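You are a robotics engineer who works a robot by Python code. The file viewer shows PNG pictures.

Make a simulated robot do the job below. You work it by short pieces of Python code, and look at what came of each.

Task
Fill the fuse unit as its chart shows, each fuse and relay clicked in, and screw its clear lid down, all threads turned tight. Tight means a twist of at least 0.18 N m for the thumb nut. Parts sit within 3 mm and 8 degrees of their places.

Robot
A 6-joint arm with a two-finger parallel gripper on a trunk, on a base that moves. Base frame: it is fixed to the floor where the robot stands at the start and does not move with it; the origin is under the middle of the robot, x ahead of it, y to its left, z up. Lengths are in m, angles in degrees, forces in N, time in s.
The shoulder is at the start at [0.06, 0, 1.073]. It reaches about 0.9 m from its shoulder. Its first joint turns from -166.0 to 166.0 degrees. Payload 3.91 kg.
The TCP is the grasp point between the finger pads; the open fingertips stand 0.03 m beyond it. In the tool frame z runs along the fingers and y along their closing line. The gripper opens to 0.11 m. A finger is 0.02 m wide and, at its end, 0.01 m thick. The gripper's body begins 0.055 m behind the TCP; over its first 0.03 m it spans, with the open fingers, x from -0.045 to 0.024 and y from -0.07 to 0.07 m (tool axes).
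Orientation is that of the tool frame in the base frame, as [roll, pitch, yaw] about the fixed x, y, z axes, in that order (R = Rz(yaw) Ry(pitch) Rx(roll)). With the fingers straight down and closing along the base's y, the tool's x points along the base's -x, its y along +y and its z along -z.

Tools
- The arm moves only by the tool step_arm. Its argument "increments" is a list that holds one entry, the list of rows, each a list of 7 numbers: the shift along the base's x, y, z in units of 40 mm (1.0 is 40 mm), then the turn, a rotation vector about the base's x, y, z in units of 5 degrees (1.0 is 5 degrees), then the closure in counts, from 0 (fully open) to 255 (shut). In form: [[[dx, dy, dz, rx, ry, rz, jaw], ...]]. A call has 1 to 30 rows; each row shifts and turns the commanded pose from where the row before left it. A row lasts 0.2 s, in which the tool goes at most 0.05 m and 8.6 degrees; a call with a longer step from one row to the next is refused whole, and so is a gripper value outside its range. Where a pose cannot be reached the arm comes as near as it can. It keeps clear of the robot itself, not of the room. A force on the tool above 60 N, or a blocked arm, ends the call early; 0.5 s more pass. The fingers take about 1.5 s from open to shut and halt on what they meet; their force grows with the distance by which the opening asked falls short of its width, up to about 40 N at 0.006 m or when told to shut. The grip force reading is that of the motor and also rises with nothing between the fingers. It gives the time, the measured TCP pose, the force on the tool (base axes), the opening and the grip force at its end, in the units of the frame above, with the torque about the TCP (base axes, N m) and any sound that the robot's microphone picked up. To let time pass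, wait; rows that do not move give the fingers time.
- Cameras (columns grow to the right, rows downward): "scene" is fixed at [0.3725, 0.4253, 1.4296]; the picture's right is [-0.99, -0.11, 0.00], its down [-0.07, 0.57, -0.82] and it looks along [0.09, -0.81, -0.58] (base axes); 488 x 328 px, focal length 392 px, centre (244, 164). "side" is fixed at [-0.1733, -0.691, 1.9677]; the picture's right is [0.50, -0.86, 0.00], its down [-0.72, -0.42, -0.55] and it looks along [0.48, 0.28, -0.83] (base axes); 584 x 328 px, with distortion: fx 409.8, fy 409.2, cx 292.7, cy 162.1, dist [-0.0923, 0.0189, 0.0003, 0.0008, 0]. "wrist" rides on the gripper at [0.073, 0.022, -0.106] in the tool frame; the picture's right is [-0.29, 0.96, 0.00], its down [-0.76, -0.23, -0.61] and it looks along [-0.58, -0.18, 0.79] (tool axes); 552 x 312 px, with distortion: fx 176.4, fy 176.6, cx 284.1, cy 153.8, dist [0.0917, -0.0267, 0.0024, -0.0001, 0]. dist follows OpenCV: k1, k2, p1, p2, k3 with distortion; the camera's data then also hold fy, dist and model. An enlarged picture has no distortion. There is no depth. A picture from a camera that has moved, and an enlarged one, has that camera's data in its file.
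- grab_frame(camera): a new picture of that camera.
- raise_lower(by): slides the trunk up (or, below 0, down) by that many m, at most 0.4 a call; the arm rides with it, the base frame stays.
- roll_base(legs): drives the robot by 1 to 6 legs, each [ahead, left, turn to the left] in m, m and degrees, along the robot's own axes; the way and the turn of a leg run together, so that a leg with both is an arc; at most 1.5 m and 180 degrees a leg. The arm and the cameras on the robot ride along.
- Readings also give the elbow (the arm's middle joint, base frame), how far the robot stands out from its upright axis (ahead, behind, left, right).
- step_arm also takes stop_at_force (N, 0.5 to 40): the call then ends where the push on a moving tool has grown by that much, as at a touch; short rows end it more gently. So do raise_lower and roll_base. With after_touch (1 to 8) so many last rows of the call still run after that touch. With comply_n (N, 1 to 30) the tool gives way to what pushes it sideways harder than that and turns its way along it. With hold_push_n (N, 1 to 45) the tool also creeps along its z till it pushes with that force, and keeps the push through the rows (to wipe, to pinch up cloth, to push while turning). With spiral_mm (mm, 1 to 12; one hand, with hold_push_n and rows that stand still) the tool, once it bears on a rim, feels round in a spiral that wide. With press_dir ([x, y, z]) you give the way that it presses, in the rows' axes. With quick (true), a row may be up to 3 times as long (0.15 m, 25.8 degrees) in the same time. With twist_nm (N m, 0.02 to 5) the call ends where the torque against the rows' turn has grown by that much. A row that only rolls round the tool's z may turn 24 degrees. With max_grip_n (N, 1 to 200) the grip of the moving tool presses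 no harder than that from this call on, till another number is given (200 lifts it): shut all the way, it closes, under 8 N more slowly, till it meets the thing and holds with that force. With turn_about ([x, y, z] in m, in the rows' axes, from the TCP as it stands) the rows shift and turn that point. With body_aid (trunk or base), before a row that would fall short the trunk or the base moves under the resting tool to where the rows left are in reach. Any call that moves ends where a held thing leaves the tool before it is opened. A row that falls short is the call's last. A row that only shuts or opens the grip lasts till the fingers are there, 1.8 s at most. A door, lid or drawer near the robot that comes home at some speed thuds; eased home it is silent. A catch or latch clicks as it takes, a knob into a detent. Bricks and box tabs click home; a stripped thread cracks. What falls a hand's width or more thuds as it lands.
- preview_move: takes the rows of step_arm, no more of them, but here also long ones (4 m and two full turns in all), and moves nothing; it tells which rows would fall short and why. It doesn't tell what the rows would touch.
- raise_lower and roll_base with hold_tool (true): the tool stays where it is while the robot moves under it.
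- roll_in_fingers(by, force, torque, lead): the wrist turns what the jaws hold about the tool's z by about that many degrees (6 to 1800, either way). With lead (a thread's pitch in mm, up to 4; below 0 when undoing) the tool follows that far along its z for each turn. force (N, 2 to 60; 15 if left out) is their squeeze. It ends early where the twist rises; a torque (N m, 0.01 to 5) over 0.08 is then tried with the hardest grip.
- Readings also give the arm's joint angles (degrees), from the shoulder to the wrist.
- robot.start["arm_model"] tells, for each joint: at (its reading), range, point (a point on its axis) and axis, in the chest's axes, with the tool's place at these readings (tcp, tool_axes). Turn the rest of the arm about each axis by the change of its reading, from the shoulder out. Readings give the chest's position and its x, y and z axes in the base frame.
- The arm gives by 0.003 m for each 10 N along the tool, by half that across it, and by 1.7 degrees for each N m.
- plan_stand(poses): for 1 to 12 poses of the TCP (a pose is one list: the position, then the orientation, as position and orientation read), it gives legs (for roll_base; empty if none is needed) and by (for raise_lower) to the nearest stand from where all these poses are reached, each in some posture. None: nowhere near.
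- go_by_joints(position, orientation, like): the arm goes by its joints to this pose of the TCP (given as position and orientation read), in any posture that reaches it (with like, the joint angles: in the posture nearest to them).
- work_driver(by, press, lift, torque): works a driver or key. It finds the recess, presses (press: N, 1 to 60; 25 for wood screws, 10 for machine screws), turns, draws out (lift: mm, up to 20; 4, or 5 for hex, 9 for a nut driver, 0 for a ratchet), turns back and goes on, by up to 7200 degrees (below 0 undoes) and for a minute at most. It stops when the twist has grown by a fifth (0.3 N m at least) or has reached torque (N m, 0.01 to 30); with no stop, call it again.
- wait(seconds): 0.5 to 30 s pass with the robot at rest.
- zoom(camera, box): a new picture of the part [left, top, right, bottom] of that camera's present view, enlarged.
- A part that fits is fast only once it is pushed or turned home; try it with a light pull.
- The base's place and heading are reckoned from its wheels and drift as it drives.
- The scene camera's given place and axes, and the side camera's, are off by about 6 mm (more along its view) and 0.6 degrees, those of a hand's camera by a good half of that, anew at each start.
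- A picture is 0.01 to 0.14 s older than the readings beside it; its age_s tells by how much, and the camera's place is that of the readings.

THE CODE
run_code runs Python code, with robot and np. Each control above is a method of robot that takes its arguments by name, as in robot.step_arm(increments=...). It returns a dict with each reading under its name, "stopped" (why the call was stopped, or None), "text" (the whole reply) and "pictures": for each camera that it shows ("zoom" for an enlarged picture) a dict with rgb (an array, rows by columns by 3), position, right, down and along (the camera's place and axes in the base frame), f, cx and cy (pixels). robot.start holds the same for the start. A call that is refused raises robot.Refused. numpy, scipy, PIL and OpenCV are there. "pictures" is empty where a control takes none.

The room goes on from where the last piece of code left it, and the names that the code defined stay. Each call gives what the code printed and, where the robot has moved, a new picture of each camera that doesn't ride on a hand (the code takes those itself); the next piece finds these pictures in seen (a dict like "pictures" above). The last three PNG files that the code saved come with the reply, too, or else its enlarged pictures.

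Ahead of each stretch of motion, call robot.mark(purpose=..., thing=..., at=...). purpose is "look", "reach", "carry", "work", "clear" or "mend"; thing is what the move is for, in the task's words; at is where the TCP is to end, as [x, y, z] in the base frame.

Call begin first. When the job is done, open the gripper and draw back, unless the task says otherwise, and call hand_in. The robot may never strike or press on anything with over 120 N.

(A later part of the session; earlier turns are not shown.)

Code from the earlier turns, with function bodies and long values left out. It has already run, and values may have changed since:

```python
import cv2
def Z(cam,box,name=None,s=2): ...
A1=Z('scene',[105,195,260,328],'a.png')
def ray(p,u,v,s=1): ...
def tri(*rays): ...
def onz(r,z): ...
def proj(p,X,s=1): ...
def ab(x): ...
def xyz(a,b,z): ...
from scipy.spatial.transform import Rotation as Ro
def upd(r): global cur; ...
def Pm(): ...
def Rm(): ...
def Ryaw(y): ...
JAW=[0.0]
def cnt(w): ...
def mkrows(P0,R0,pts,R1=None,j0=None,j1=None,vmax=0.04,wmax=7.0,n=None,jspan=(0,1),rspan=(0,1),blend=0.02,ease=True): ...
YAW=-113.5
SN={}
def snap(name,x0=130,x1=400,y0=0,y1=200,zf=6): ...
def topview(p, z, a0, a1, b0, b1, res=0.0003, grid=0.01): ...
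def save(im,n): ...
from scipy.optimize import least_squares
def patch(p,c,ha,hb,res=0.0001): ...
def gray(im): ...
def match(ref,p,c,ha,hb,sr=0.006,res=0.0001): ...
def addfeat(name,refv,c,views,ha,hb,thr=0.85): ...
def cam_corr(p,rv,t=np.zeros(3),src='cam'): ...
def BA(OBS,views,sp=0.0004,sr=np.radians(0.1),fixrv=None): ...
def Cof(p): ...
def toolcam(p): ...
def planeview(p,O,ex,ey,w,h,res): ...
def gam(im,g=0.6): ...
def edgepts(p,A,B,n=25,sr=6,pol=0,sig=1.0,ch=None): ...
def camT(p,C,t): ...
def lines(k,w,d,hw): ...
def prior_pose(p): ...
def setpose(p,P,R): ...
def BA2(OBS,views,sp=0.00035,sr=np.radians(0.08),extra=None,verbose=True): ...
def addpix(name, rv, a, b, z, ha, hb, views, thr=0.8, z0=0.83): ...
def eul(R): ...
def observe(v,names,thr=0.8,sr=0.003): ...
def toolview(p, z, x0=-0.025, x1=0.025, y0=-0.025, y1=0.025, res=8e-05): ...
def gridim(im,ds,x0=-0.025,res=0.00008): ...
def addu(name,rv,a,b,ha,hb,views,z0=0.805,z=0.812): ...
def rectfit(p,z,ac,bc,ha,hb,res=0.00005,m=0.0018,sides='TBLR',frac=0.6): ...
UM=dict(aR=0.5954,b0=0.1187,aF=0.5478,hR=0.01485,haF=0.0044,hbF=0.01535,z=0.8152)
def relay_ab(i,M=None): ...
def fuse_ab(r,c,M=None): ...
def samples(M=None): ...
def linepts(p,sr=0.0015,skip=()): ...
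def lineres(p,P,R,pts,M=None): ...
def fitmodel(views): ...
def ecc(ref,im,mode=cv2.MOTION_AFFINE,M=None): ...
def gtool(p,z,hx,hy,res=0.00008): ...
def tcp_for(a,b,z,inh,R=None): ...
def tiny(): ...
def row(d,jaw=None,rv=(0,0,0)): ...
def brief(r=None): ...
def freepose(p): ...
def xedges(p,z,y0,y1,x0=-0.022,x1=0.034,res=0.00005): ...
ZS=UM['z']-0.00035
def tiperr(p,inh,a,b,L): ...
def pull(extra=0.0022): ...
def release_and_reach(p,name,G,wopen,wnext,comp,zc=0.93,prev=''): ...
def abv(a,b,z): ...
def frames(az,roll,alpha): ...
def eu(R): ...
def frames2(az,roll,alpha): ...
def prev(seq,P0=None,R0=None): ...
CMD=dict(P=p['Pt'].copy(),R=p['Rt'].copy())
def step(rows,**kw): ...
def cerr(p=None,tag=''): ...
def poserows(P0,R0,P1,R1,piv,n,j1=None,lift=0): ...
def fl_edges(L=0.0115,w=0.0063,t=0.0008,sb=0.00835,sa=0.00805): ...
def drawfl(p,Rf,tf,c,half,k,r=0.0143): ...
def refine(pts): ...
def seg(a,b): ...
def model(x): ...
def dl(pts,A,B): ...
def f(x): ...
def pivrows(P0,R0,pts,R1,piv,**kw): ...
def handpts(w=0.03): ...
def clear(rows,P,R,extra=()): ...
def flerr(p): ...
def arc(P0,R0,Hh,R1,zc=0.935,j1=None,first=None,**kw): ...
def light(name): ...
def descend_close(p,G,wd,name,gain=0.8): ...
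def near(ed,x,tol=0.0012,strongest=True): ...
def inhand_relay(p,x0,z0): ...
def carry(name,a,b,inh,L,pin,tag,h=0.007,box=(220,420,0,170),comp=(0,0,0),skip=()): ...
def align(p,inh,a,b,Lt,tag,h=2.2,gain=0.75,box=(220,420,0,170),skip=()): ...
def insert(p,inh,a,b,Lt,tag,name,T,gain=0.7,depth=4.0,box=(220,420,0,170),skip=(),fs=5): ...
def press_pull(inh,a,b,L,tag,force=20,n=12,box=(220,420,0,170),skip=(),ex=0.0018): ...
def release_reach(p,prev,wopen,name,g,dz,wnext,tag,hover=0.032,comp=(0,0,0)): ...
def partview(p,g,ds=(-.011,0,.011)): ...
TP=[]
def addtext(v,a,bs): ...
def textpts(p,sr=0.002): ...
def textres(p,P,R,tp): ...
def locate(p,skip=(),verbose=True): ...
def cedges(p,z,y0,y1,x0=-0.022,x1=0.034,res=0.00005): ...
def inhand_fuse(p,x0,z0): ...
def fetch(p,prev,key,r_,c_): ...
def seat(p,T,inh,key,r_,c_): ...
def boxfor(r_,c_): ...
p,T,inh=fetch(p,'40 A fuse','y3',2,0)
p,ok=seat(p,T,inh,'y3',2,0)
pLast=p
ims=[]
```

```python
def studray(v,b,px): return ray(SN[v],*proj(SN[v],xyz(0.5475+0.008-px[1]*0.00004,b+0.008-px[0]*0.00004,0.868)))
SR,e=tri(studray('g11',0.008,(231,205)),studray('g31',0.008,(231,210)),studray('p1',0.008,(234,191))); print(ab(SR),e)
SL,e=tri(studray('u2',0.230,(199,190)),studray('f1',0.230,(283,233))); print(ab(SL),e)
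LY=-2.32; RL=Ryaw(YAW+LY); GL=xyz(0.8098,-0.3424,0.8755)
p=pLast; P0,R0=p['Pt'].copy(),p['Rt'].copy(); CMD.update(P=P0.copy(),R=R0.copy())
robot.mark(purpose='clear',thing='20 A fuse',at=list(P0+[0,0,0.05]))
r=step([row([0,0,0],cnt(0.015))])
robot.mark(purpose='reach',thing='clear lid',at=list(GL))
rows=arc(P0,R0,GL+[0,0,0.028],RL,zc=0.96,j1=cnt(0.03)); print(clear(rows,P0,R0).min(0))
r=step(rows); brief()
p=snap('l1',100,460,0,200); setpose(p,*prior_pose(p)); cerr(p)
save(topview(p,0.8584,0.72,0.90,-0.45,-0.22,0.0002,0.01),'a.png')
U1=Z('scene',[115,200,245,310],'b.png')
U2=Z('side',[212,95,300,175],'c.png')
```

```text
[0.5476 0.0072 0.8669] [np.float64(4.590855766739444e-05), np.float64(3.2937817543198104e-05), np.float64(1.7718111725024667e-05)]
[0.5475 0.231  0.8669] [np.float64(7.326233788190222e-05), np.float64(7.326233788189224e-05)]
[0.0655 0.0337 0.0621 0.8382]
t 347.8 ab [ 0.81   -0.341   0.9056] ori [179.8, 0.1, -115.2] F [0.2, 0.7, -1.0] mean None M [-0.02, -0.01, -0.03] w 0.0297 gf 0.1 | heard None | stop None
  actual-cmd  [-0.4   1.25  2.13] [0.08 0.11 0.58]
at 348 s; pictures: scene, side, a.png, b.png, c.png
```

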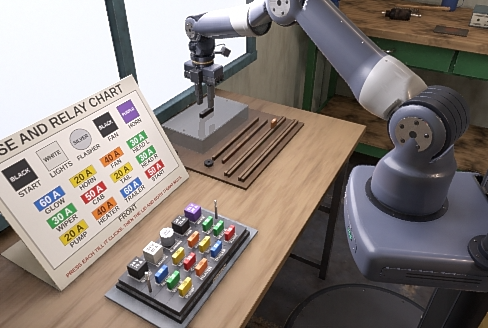

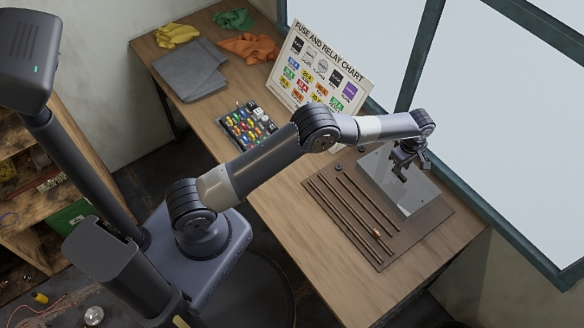

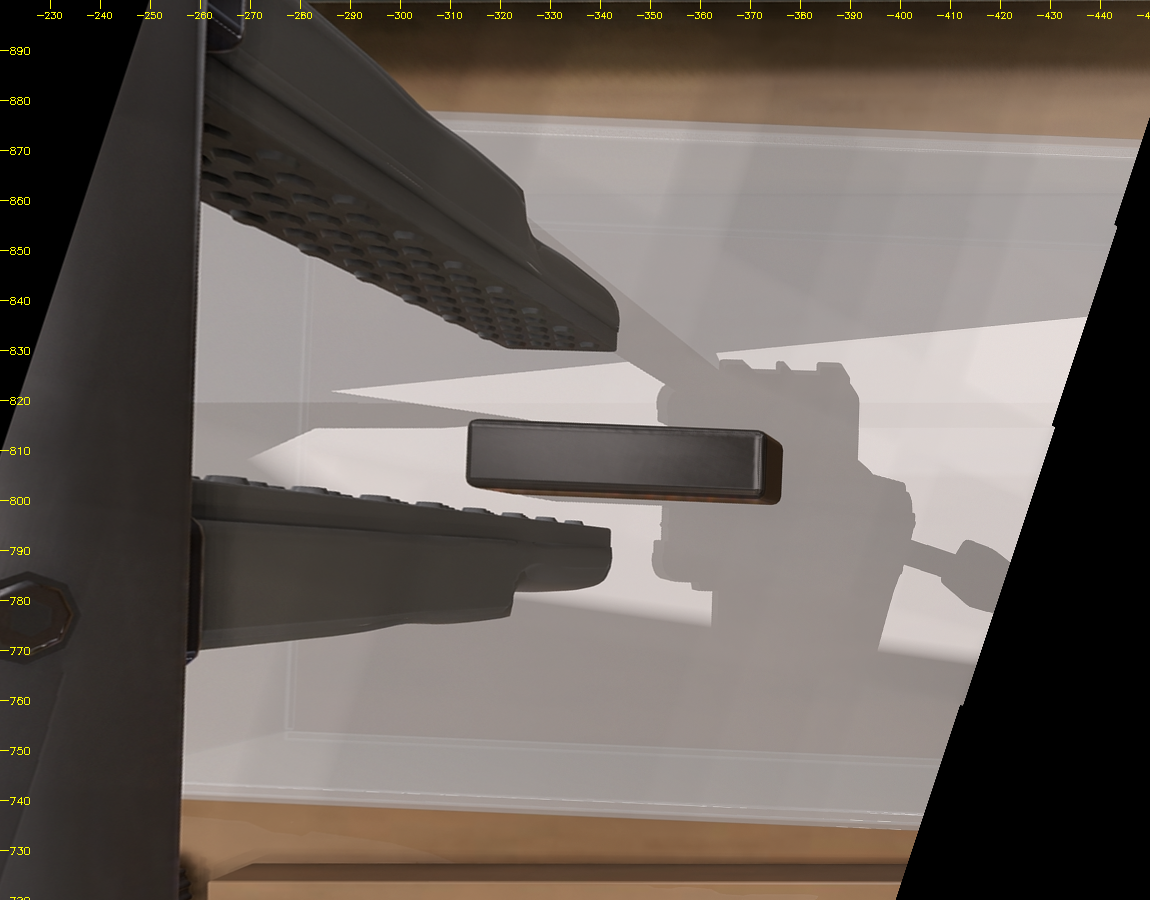

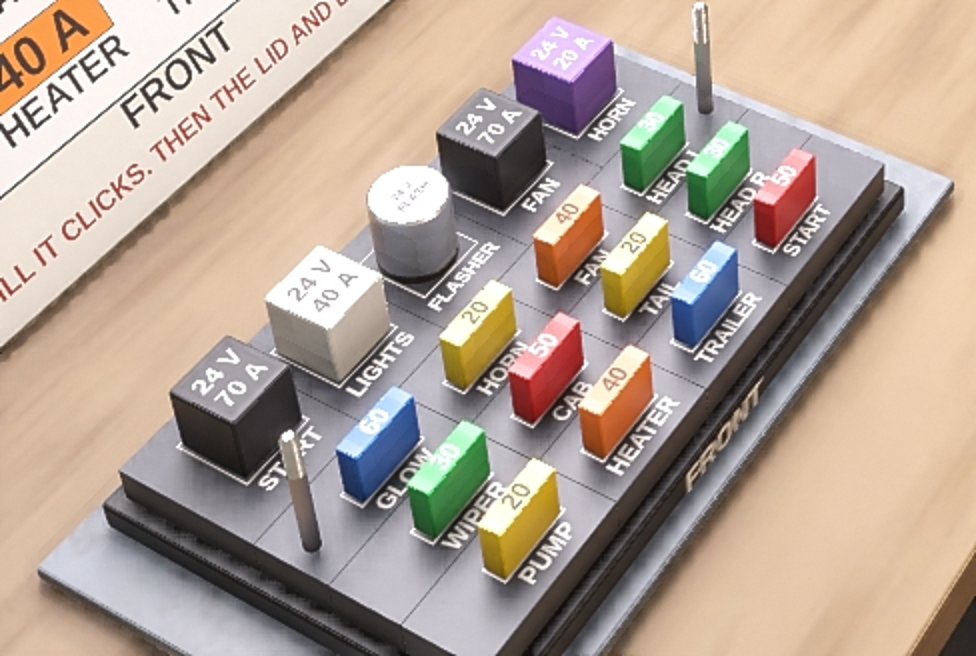

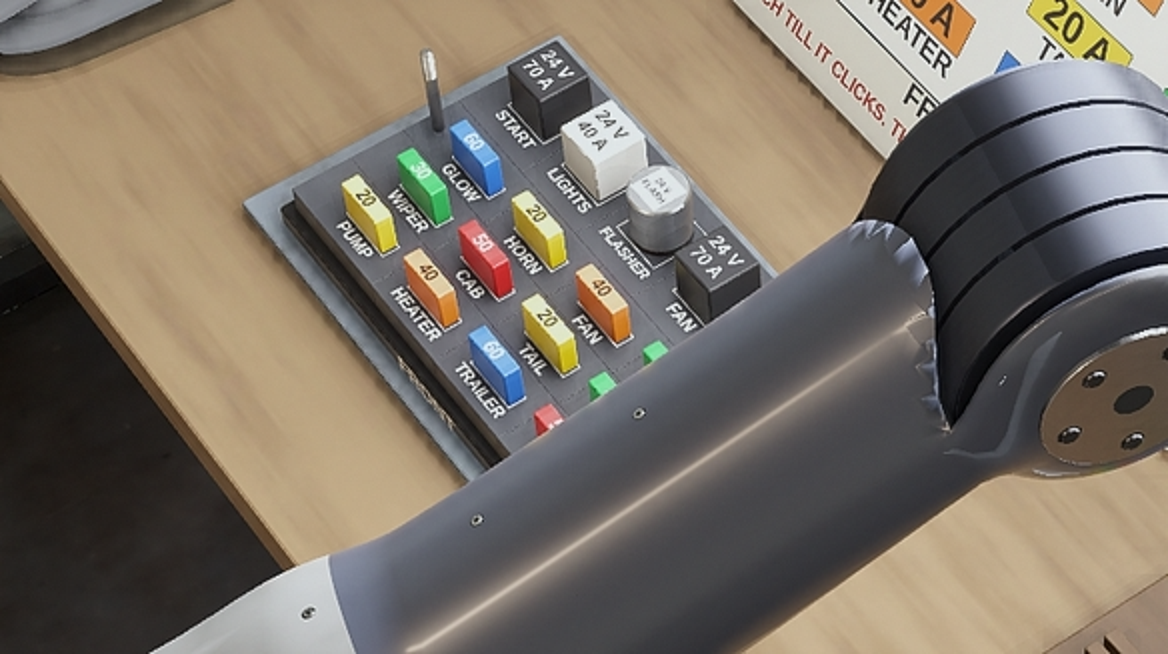

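```python
pts3=[];pts2=[]
for X,uv in [(xyz(0.5475,0.231,0.8669),(311,385)),(xyz(0.5476,0.0072,0.8669),(651,30)),(xyz(0.4753,0.239,ZS),(472,581)),(xyz(0.4753,-0.0013,ZS),(803,161)),(xyz(0.620,0.239,ZS),(171,416)),(xyz(*fuse_ab(2,0),ZS),(506,471)),(xyz(*fuse_ab(2,3),ZS),(723,206)),(xyz(*fuse_ab(0,0),ZS),(390,411)),(xyz(*fuse_ab(0,3),ZS),(615,160))]:
    pts3.append(X); pts2.append(np.array(uv)/2)
def fitcam(p,pts3,pts2):
    f=lambda x:np.r_[x[:3]/0.015,x[3:]/0.012,np.concatenate([(proj(cam_corr(p,x[:3],x[3:]),X)-uv)/0.3 for X,uv in zip(pts3,pts2)])]
    s=least_squares(f,np.zeros(6),x_scale=1e-3,loss='soft_l1'); print('rms px',np.sqrt(np.mean(s.fun[6:]**2))*0.3,np.degrees(s.x[:3]),s.x[3:]*1000); return s.x
xs_=fitcam(A1,pts3,pts2)
def SZ(box): 
    p=Z('scene',box); return cam_corr(p,xs_[:3],xs_[3:])
ims=[]
for box in([140,255,205,305],[175,215,240,265]):
    q=SZ(box); im=cv2.resize(q['rgb'],None,fx=2,fy=2,interpolation=cv2.INTER_CUBIC)
    for r_ in range(3):
        for c_ in range(4):
            a,b=fuse_ab(r_,c_); P=np.array([proj(q,xyz(a+i*0.0043,b+j*0.0144,ZS+0.0009+0.0211),2)-0.5 for i,j in((1,1),(1,-1),(-1,-1),(-1,1))])
            cv2.polylines(im,[np.round(P*16).astype(np.int32)],True,(255,0,255),1,cv2.LINE_AA,4)
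    ims.append(im)
save(np.vstack(ims),'a.png')
```

```text
rms px 0.686902798125739 [-0.2785  0.3042  0.1746] [-2.3162  2.6295  2.0754]
at 348 s; pictures: a.png
```

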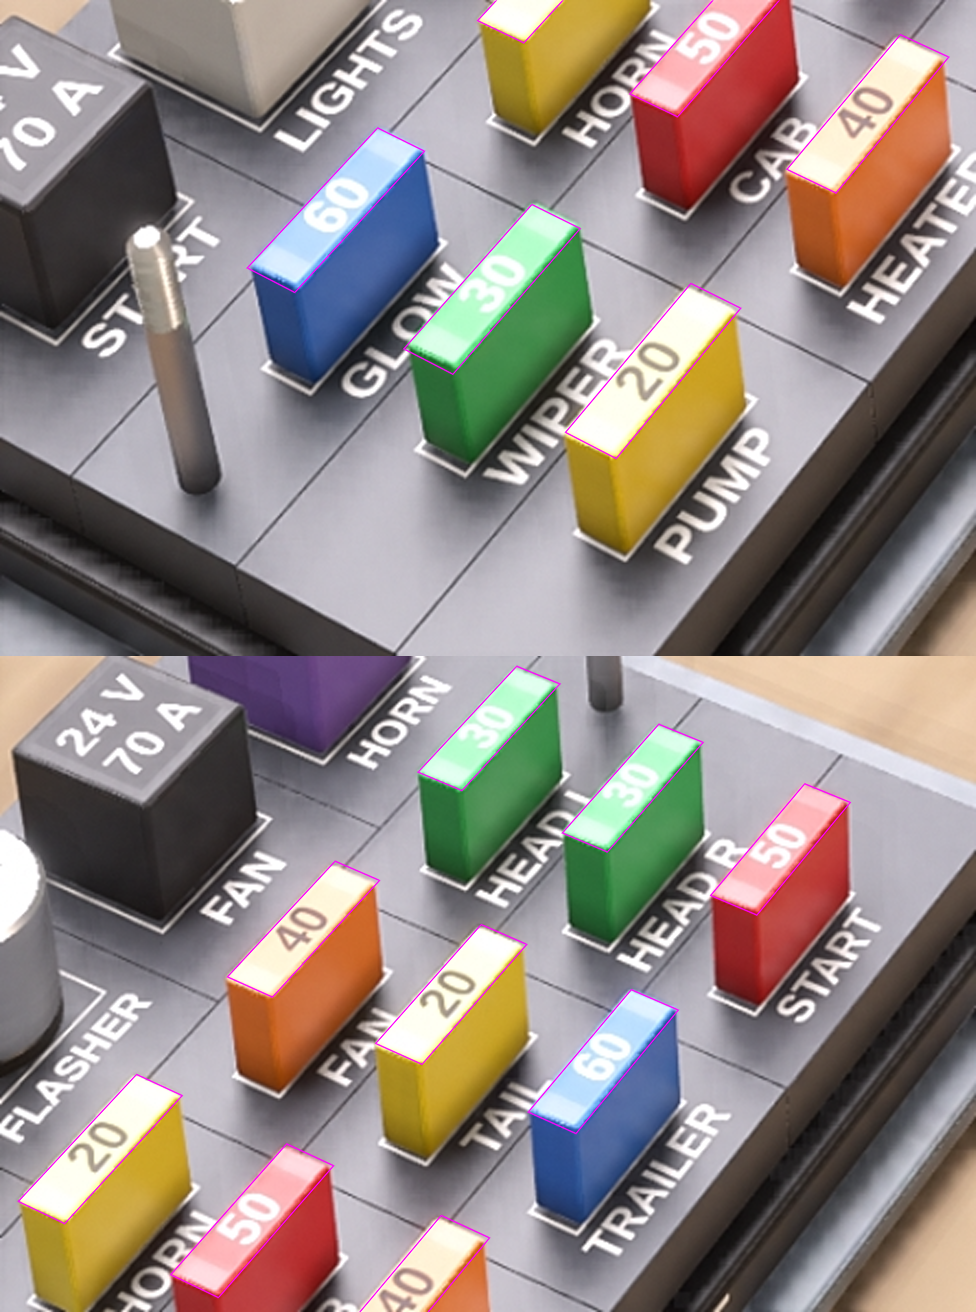

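```python
GL=xyz(0.8088,-0.3428,0.8758)
d=GL-p['Pt']; d[:2]*=0.8; rv=Ro.from_matrix(RL@p['Rt'].T).as_rotvec(degrees=True)*0.6
fr=np.array([0.15,0.2,0.2,0.2,0.15,0.1]); lat=np.array([0.6,0.4,0,0,0,0]); j=np.linspace(JAW[0],cnt(0.023),7)[1:]
r=step([row(np.r_[d[:2]*l,d[2]*f],jj,rv*l) for f,l,jj in zip(fr,lat,j)],stop_at_force=6); brief()
assert not r['stopped']
r=step([row([0,0,0],255)]); brief()
p=snap('l2',90,480,0,200); setpose(p,*prior_pose(p)); cerr(p); print(ab(p['Pt']-GL)*1000,eul(p['Rt']))
zt=p['Pt'][2]-0.8584
save(gridim(gam(toolview(p,zt,x0=-0.04,x1=0.05,y0=-0.02,y1=0.02,res=0.00008)),(-0.03,0,0.03),-0.04),'a.png')
save(toolview(p,zt+0.0164,x0=-0.09,x1=0.13,y0=-0.1,y1=0.1,res=0.0002),'b.png')
```

```text
t 349.8 ab [ 0.8088 -0.3434  0.8752] ori [-179.9, -0.3, -116.2] F [-0.8, 0.0, -0.5] mean None M [-0.02, -0.02, 0.01] w 0.0232 gf 0.1 | heard None | stop None
t 350.6 ab [ 0.8084 -0.3433  0.8751] ori [-180.0, -0.3, -116.2] F [0.1, -0.2, -0.2] mean [0.14, -0.28, 0.05] M [0.05, -0.03, 0.03] w 0.0137 gf 39.6 | heard None | stop None
  actual-cmd  [-0.91  0.25  0.99] [-0.24  0.11 -0.07]
[-0.3921 -0.671  -1.1356] [-0.2847  0.0339 -2.7418]
at 351 s; pictures: scene, side, a.png, b.png
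```

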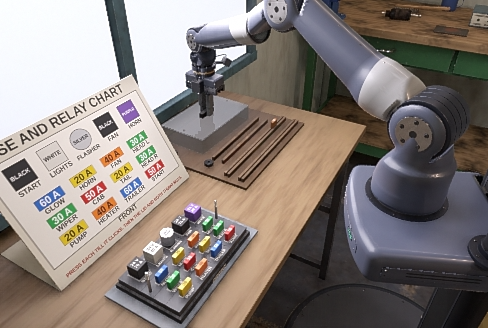

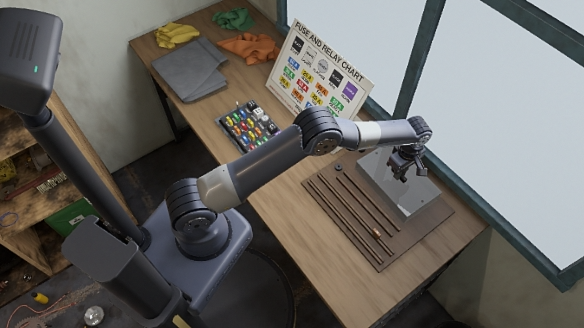

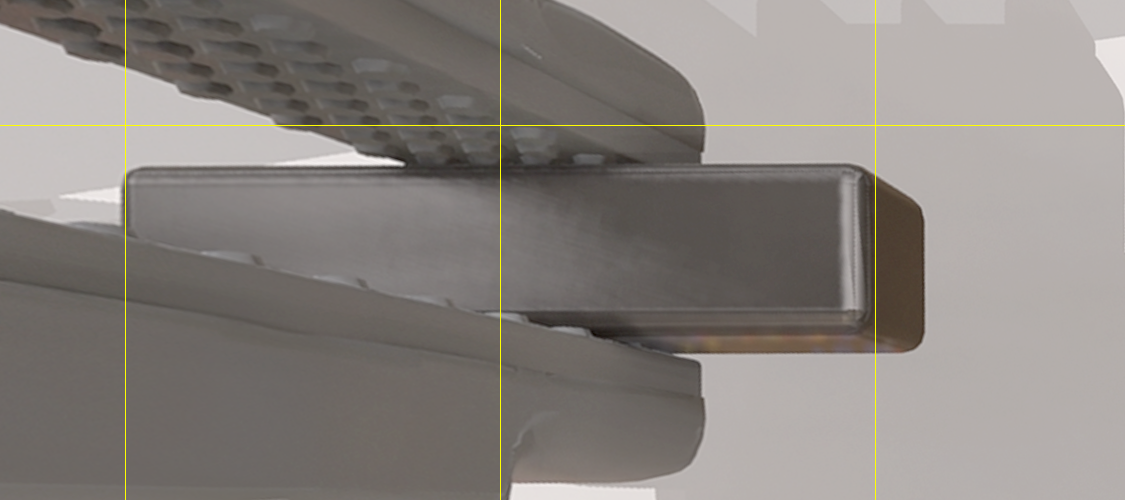

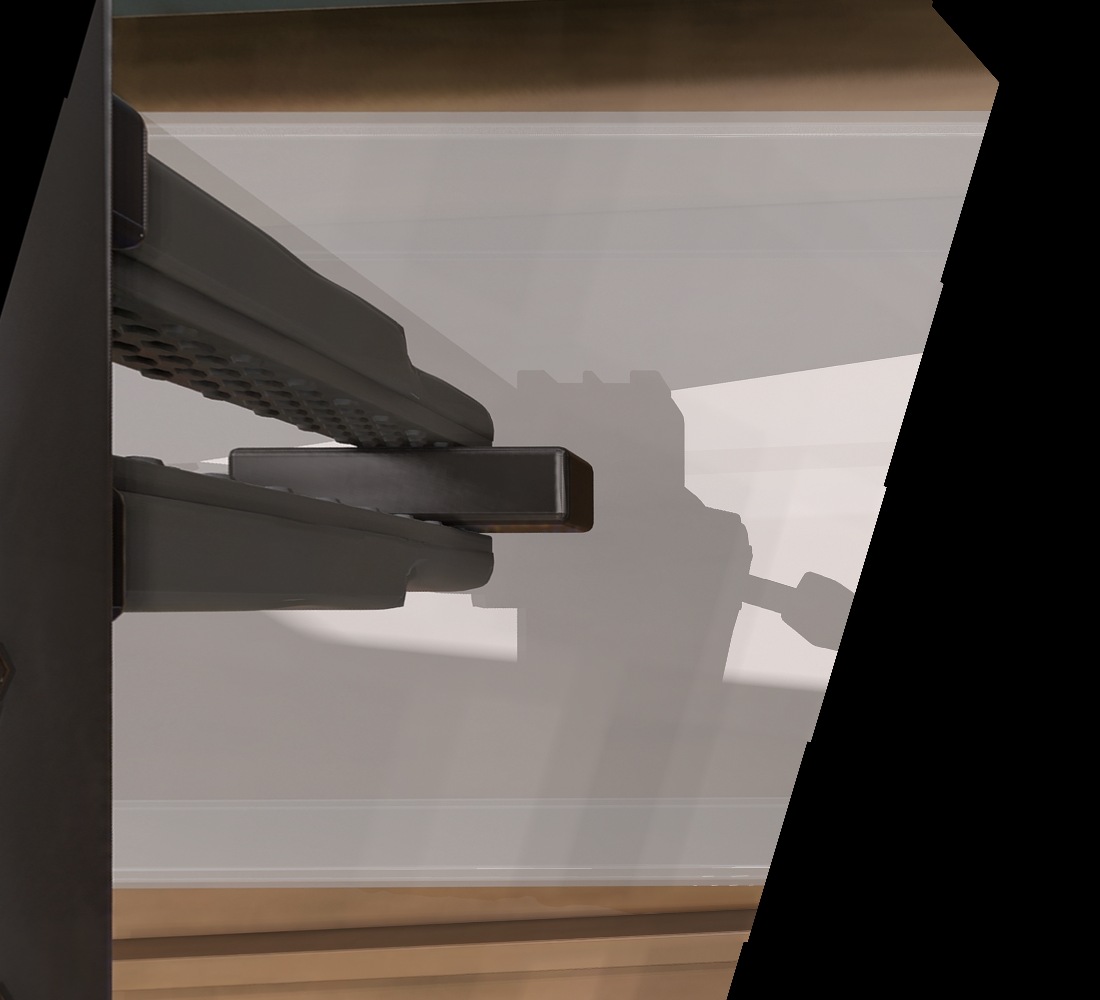

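```python
inhL=np.array([-0.0008,-0.0002,0.0327]); LC=(0.54755,0.1191)
TL=tcp_for(*LC,0.851+inhL[2],inhL); print(ab(TL))
robot.mark(purpose='carry',thing='clear lid onto the unit',at=list(TL))
P0=CMD['P'].copy(); HL=np.r_[TL[:2],0.966]
rows=mkrows(P0,CMD['R'],[np.r_[P0[:2],0.945],xyz(0.59,-0.27,0.98),np.r_[TL[:2],0.982]],Ryaw(YAW),blend=0.05,vmax=0.032,rspan=(0.15,0.9))+[row([0,0,-z]) for z in(0.007,0.006,0.003)]
ex=[[sx*0.124,y,z] for sx in(-1,1) for y in np.linspace(-0.078,0.078,17) for z in(0.033,0.084)]+[[x,sy*0.078,z] for sy in(-1,1) for x in np.linspace(-0.124,0.124,25) for z in(0.033,0.084)]
print(len(rows)); print(np.round(clear(rows,P0,CMD['R'],ex).T,3)); assert clear(rows,P0,CMD['R'],ex)[:,2].min()>0.03
r=step(rows); brief()
p=snap('l3',130,450,0,200); setpose(p,*prior_pose(p)); cerr(p)
save(topview(p,UM['z'],0.45,0.65,0.0,0.26,0.0002,0.01),'a.png')
```

```text
[0.5473 0.1183 0.8837]
26
[[0.294 0.294 0.282 0.258 0.233 0.21  0.19  0.174 0.161 0.141 0.113 0.082 0.054 0.03  0.032 0.056 0.067 0.07  0.074 0.077 0.049 0.035 0.031 0.025
  0.02  0.018]
 [0.485 0.485 0.476 0.457 0.439 0.422 0.407 0.394 0.382 0.361 0.332 0.301 0.27  0.238 0.207 0.175 0.144 0.113 0.083 0.054 0.032 0.028 0.031 0.024
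  0.019 0.017]
 [1.    1.    1.    1.    1.    1.    1.    1.    1.    0.08  0.09  0.094 0.098 0.101 0.104 0.108 0.111 0.115 0.118 0.122 0.125 0.127 0.127 0.124
  0.121 0.119]
 [0.801 0.827 0.855 0.867 0.872 0.877 0.882 0.887 0.891 0.895 0.896 0.896 0.896 0.897 0.897 0.897 0.897 0.897 0.898 0.898 0.898 0.898 0.898 0.891
  0.885 0.882]]
t 356.7 ab [0.5483 0.1181 0.9677] ori [179.9, -0.1, -113.5] F [-0.5, -0.6, -3.2] mean None M [0.0, -0.01, 0.01] w 0.0137 gf 39.6 | heard None | stop None
  actual-cmd  [ 0.54 -0.63  2.11] [-0.11  0.09 -0.  ]
at 357 s; pictures: scene, side, a.png
```

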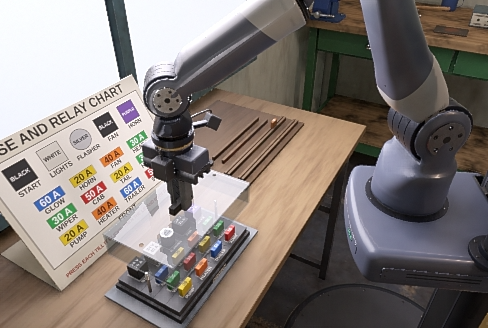

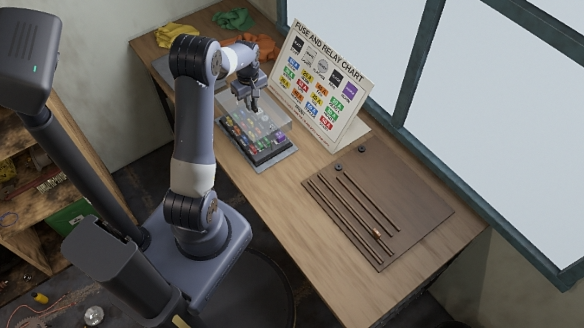

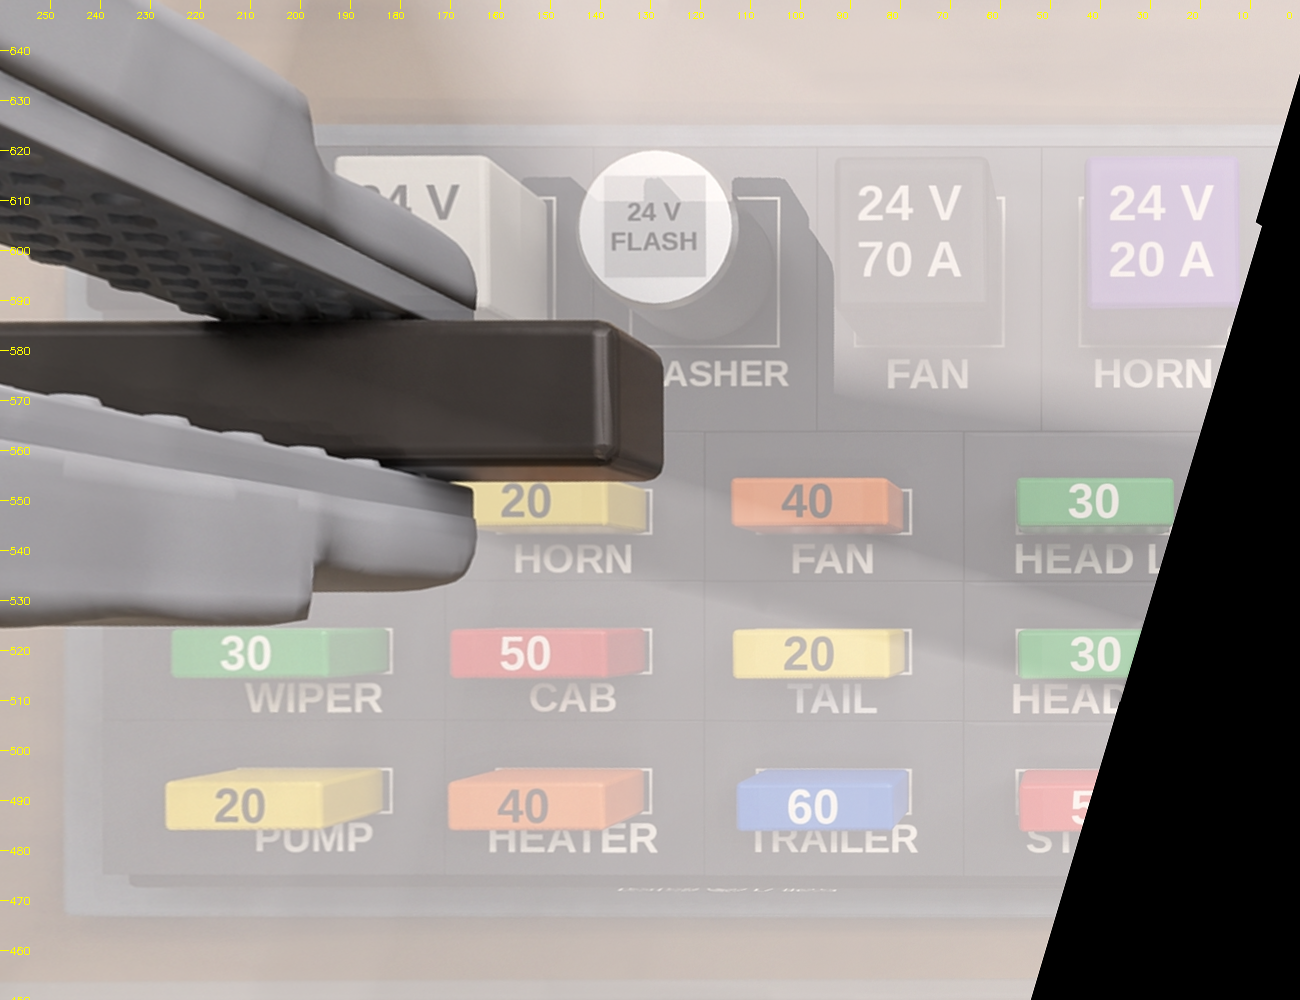

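```python
locate(p)
def lidpose(p):
    # front and back top edges of the lid in the tool frame
    q=toolcam(p); out=[]
    for y in(-0.0778,0.0774):
        e=edgepts(p,proj(q,[-0.05,y,inhL[2]]),proj(q,[0.055 if y>0 else 0.09,y,inhL[2]]),25,8)
        X=np.array([onz(ray(q,*uv),inhL[2]) for uv in e]); c=np.polyfit(X[:,0],X[:,1],1); r_=X[:,1]-np.polyval(c,X[:,0]); k=np.abs(r_)<max(2*np.median(np.abs(r_)),5e-5); c=np.polyfit(X[k,0],X[k,1],1); out.append(c)
    print('lid edges y0 mm',[round(c[1]*1000,2) for c in out],'slope deg',[round(np.degrees(c[0]),2) for c in out])
lidpose(SN['l2']); lidpose(p)
print([(round(float(x)*1000,2),round(float(m),1)) for x,m in xedges(SN['l2'],0.0163,-0.005,-0.002,-0.036,0.04) if m>4])
print([(round(float(x)*1000,2),round(float(m),1)) for x,m in xedges(p,0.0163,-0.005,-0.002,-0.036,0.04) if m>4])
def holes(p): return [ab(p['Pt']+p['Rt']@(inhL+[s*0.112,0,0])) for s in(-1,1)]
print(holes(p),ab(SL),ab(SR))
def lidviews(p):
    ims=[]
    for X,S in zip(holes(p),(SL,SR)):
        c=proj(robot.start['pictures']['scene'],(xyz(*X)+S)/2); q=SZ([c[0]-30,c[1]-24,c[0]+30,c[1]+24]); im=cv2.resize(q['rgb'],None,fx=1.5,fy=1.5,interpolation=cv2.INTER_CUBIC)
        for a in np.radians(np.arange(0,360,30)): cv2.circle(im,tuple(np.round(proj(q,xyz(*X)+0.004*np.array([np.cos(a),np.sin(a),0]),1.5)).astype(int)),1,(255,0,0),-1)
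        cv2.circle(im,tuple(np.round(proj(q,S,1.5)).astype(int)),1,(0,0,255),-1); ims.append(im)
    save(np.hstack(ims),'b.png')
lidviews(p)
```

```text
l3 text 2 lines 3 ok 7 med 0.013 pose [0.5477 0.1172 0.9683] [0.02 0.09 0.1 ] vs prior [-0.2  0.  -0.6]
Traceback (most recent call last):
  File "code90", line 2, in <module>
    locate(p)
    ~~~~~~^^^
  File "code72", line 41, in locate
    assert p['ok']>=14
           ^^^^^^^^^^^
AssertionError
at 357 s; pictures: none, as the robot has not moved
```

```python
THR=[0.95]
def textpts(p,sr=0.002):
    out=[]
    for c,ref in TP:
        X=xyz(*c)
        if (X-p['position'])@p['along']<0.02: continue
        u,v=proj(p,X)
        if not(40<u<p['rgb'].shape[1]-40 and 40<v<p['rgb'].shape[0]-40): continue
        c2,q=match(ref,p,c,0.0039,0.0038,sr)
        if q>THR[0]: out.append((c,proj(p,xyz(*c2))))
    return out
THR[0]=0.82
locate(p)
def lidpose(p):
    q=toolcam(p); out=[]
    for y in(-0.0778,0.0774):
        e=edgepts(p,proj(q,[-0.05,y,inhL[2]]),proj(q,[0.055 if y>0 else 0.07,y,inhL[2]]),25,8)
        X=np.array([onz(ray(q,*uv),inhL[2]) for uv in e]); c=np.polyfit(X[:,0],X[:,1],1); r_=X[:,1]-np.polyval(c,X[:,0]); k=np.abs(r_)<max(2*np.median(np.abs(r_)),5e-5); c=np.polyfit(X[k,0],X[k,1],1); out.append(c)
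    print('lid edges y0 mm',[round(c[1]*1000,2) for c in out],'slope deg',[round(np.degrees(c[0]),2) for c in out])
lidpose(SN['l2']); lidpose(p)
print([(round(float(x)*1000,2),round(float(m),1)) for x,m in xedges(SN['l2'],0.0163,-0.005,-0.002,-0.036,0.04) if m>4])
print([(round(float(x)*1000,2),round(float(m),1)) for x,m in xedges(p,0.0163,-0.005,-0.002,-0.036,0.04) if m>4])
def holes(p): return [ab(p['Pt']+p['Rt']@(inhL+[s*0.112,0,0])) for s in(-1,1)]
print(holes(p),ab(SL),ab(SR))
def lidviews(p):
    ims=[]
    for X,S in zip(holes(p),(SL,SR)):
        c=proj(robot.start['pictures']['scene'],xyz(*X)); q=SZ([c[0]-25,c[1]-16,c[0]+25,c[1]+18]); im=cv2.resize(q['rgb'],None,fx=1.5,fy=1.5,interpolation=cv2.INTER_CUBIC)
        for a in np.radians(np.arange(0,360,30)): cv2.circle(im,tuple(np.round(proj(q,xyz(*X)+0.004*np.array([np.cos(a),np.sin(a),0]),1.5)).astype(int)),1,(255,0,0),-1)
        cv2.circle(im,tuple(np.round(proj(q,S,1.5)).astype(int)),1,(0,0,255),-1); ims.append(im)
    save(np.hstack(ims),'b.png')
lidviews(p)
```

```text
l3 text 24 lines 3 ok 47 med 0.029 pose [0.5477 0.117  0.9682] [0.11 0.08 0.05] vs prior [-0.2 -0.2 -0.7]
lid edges y0 mm [np.float64(-77.67), np.float64(77.41)] slope deg [np.float64(-0.06), np.float64(-0.27)]
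lid edges y0 mm [np.float64(-77.66), np.float64(77.41)] slope deg [np.float64(-0.05), np.float64(-0.28)]
[(-30.34, 27.4), (-29.61, 7.3), (27.33, 13.3), (28.04, 8.4), (28.33, 5.8), (28.63, 18.9), (33.78, 10.7)]
[(-30.35, 29.8), (27.5, 8.8), (28.66, 10.4), (33.77, 4.8)]
[array([0.5477, 0.2298, 0.9357]), array([0.5479, 0.0058, 0.9353])] [0.5475 0.231  0.8669] [0.5476 0.0072 0.8669]
at 357 s; pictures: b.png
```

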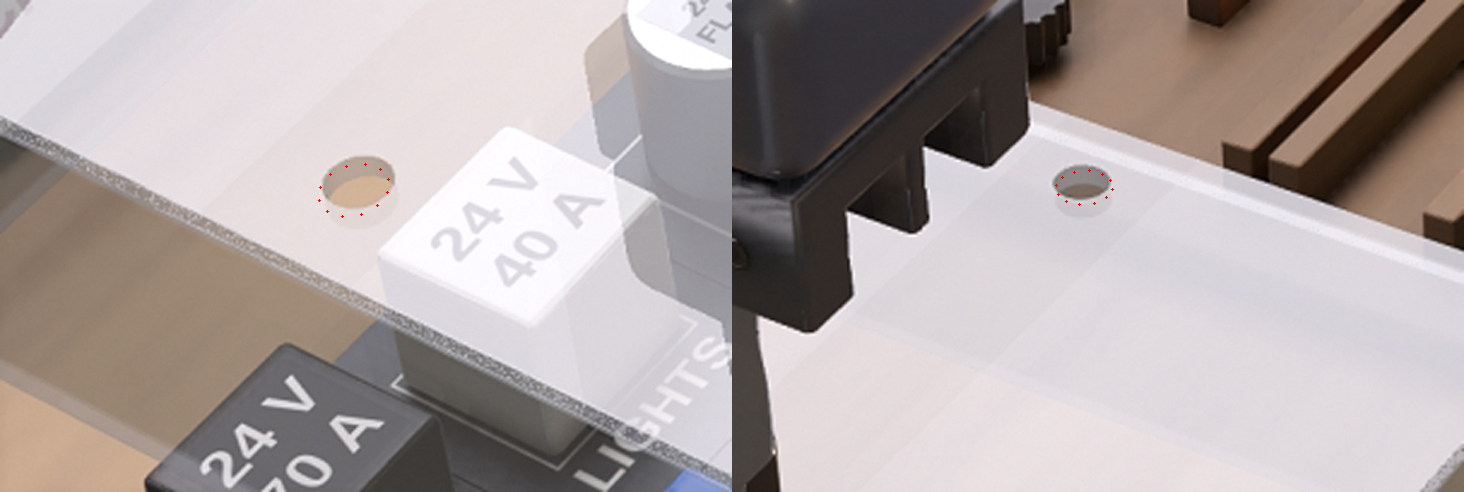

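```python
h=holes(p); dz=0.8755-(h[0][2]+h[1][2])/2
rows=[row(xyz(-0.0002,0.0015,-0.004),rv=(0,0,-0.15))]+[row([0,0,(dz+0.004)/8])]*8
r=step(rows,stop_at_force=6); brief()
p=snap('l4',130,450,0,200); locate(p); print(holes(p)); lidviews(p)
```

```text
t 359.6 ab [0.5475 0.1194 0.9068] ori [179.9, -0.1, -113.5] F [0.4, 0.1, -3.0] mean None M [-0.02, 0.01, 0.01] w 0.0137 gf 40.0 | heard None | stop None
l4 text 23 lines 0 ok 45 med 0.024 pose [0.5467 0.1193 0.9083] [0.06 0.08 0.07] vs prior [-0.3  0.1  0.1]
[array([0.5467, 0.2322, 0.8757]), array([0.547 , 0.0082, 0.8755])]
at 360 s; pictures: scene, side, b.png
```

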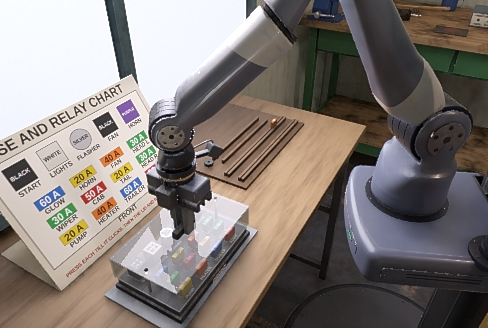

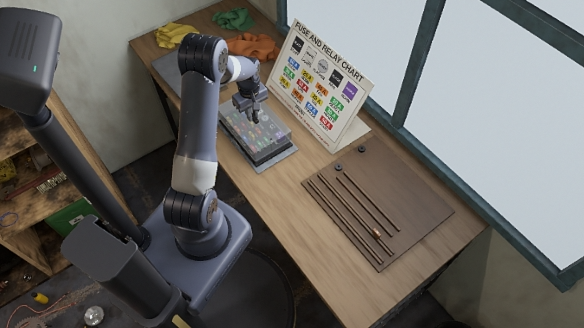

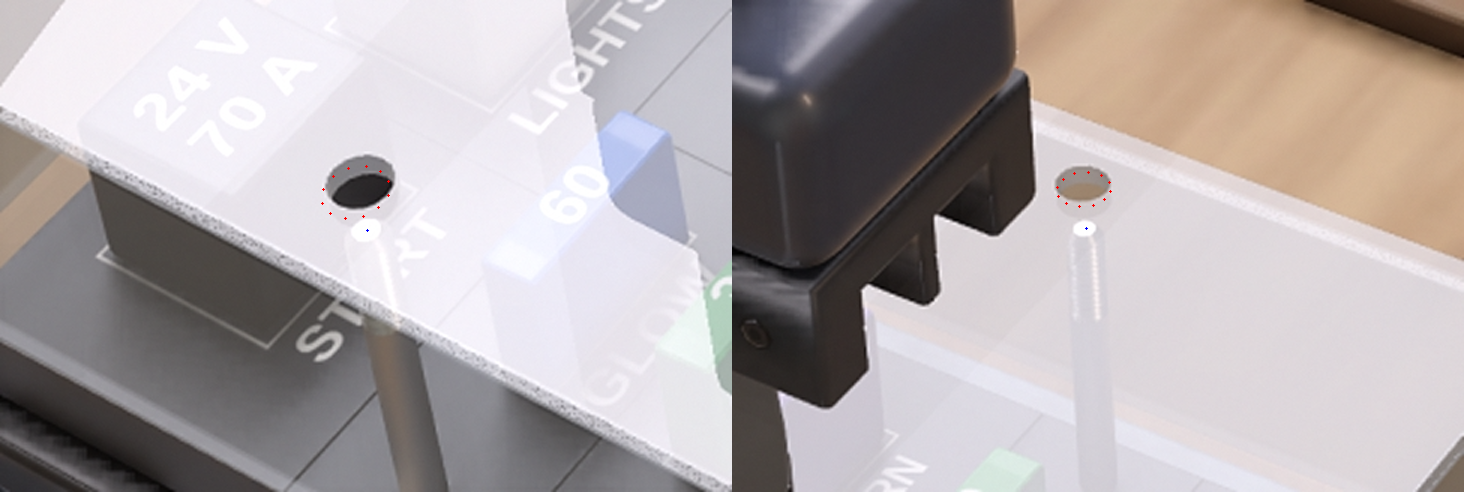

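```python
rows=[row(xyz(0.0005,-0.0005,-0.001))]+[row([0,0,-0.003])]*12
r=step(rows,stop_at_force=9); brief()
p=snap('l5',130,450,0,200); locate(p); print(holes(p)); lidviews(p)
Q=Z('scene',[100,235,235,328],'c.png')
```

```text
t 362.3 ab [0.5479 0.1208 0.8848] ori [-180.0, -0.2, -113.6] F [-1.1, -1.5, -0.7] mean None M [-0.12, -0.16, -0.22] w 0.0137 gf 39.9 | heard None | stop stopped in row 11: the force on the tool changed by as much as was asked; the commanded pose now lies on the row's line, as far along as the tool got
l5 text 22 lines 0 ok 43 med 0.022 pose [0.5473 0.1199 0.8857] [-0.09  0.03 -0.03] vs prior [-0.  -0.5 -0.1]
[array([0.5476, 0.2326, 0.8528]), array([0.5475, 0.0086, 0.8532])]
at 362 s; pictures: scene, side, b.png, c.png
```

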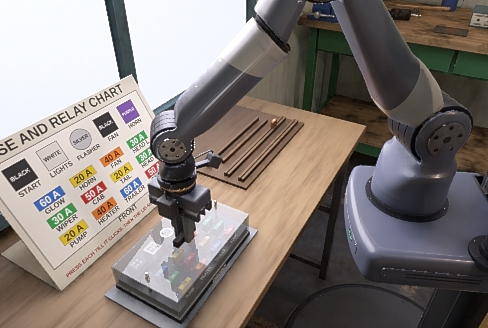

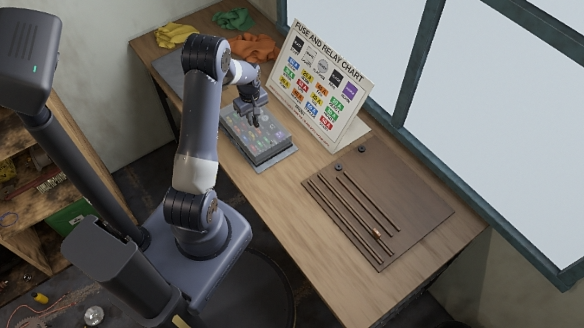

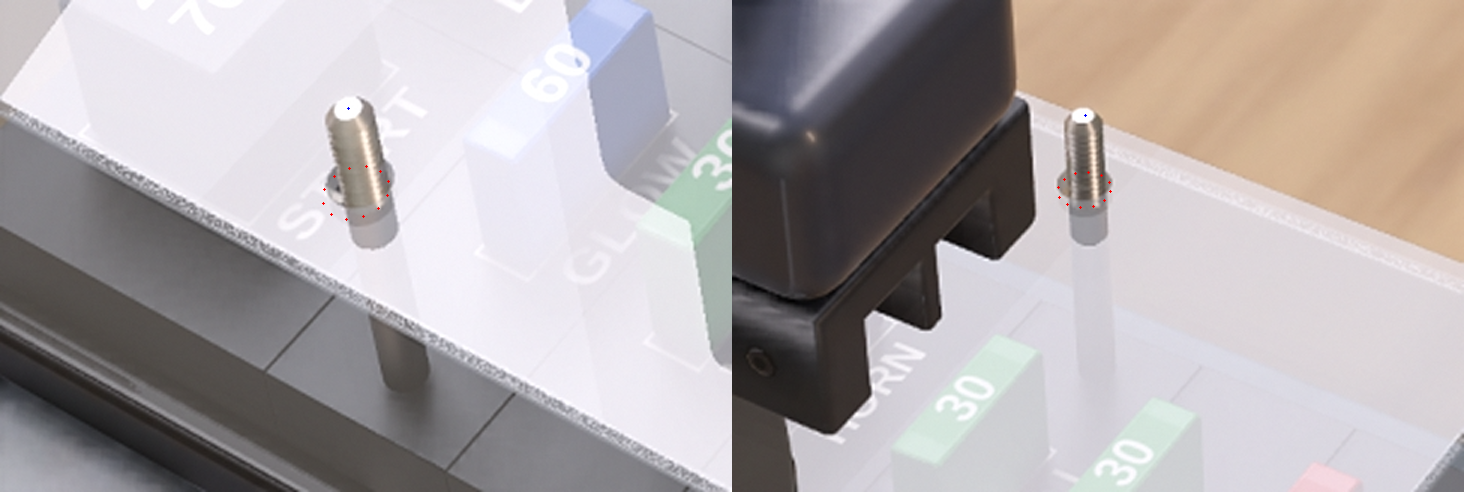

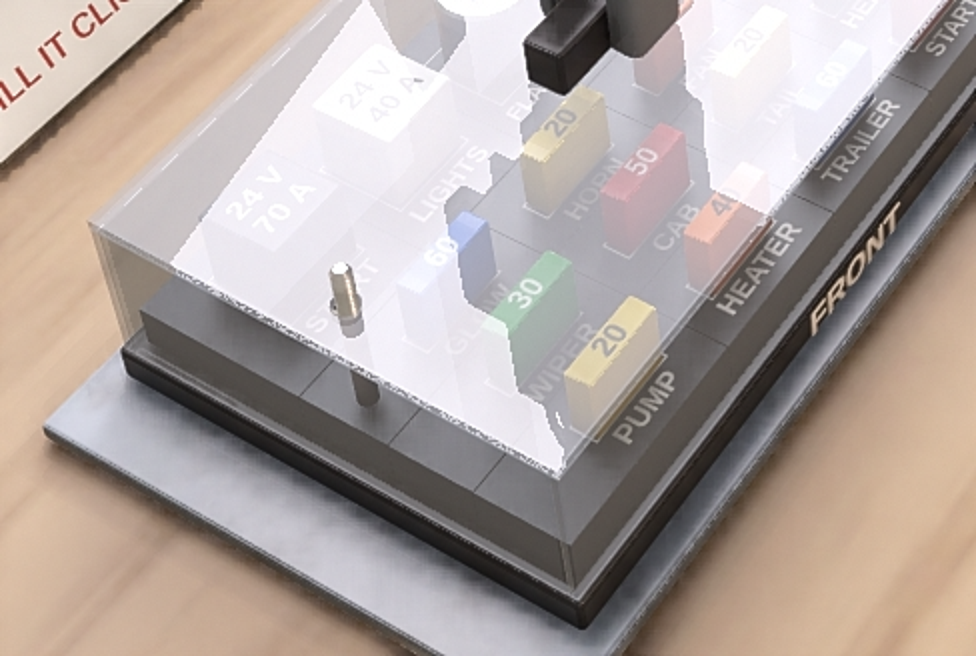

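```python
g=(0.6941,-0.1795,0.8039)
arc.__defaults__=(0.94,None,None)
p,GN=release_reach(p,'clear lid',0.026,'thumb nut',g,0.0205,0.040,'n1h',hover=0.028)
p=snap('n1w',100,400,40,215); setpose(p,*prior_pose(p))
save(topview(p,0.8039,0.65,0.86,-0.23,-0.09,0.0002,0.01),'a.png')
save(topview(SN['v3'],0.8039,0.65,0.86,-0.23,-0.09,0.0002,0.01),'b.png')
Q=Z('scene',[100,200,260,328],'c.png')
```

```text
t 366.5 ab [ 0.6946 -0.1806  0.8531] ori [179.9, -0.3, -113.3] F [-1.0, 0.4, -0.1] mean None M [0.01, -0.01, -0.02] w 0.0404 gf 0.1 | heard None | stop None
  actual-cmd  [ 1.25 -1.14  1.45] [-0.23  0.05  0.12]
at 367 s; pictures: scene, side, a.png, b.png, c.png
```

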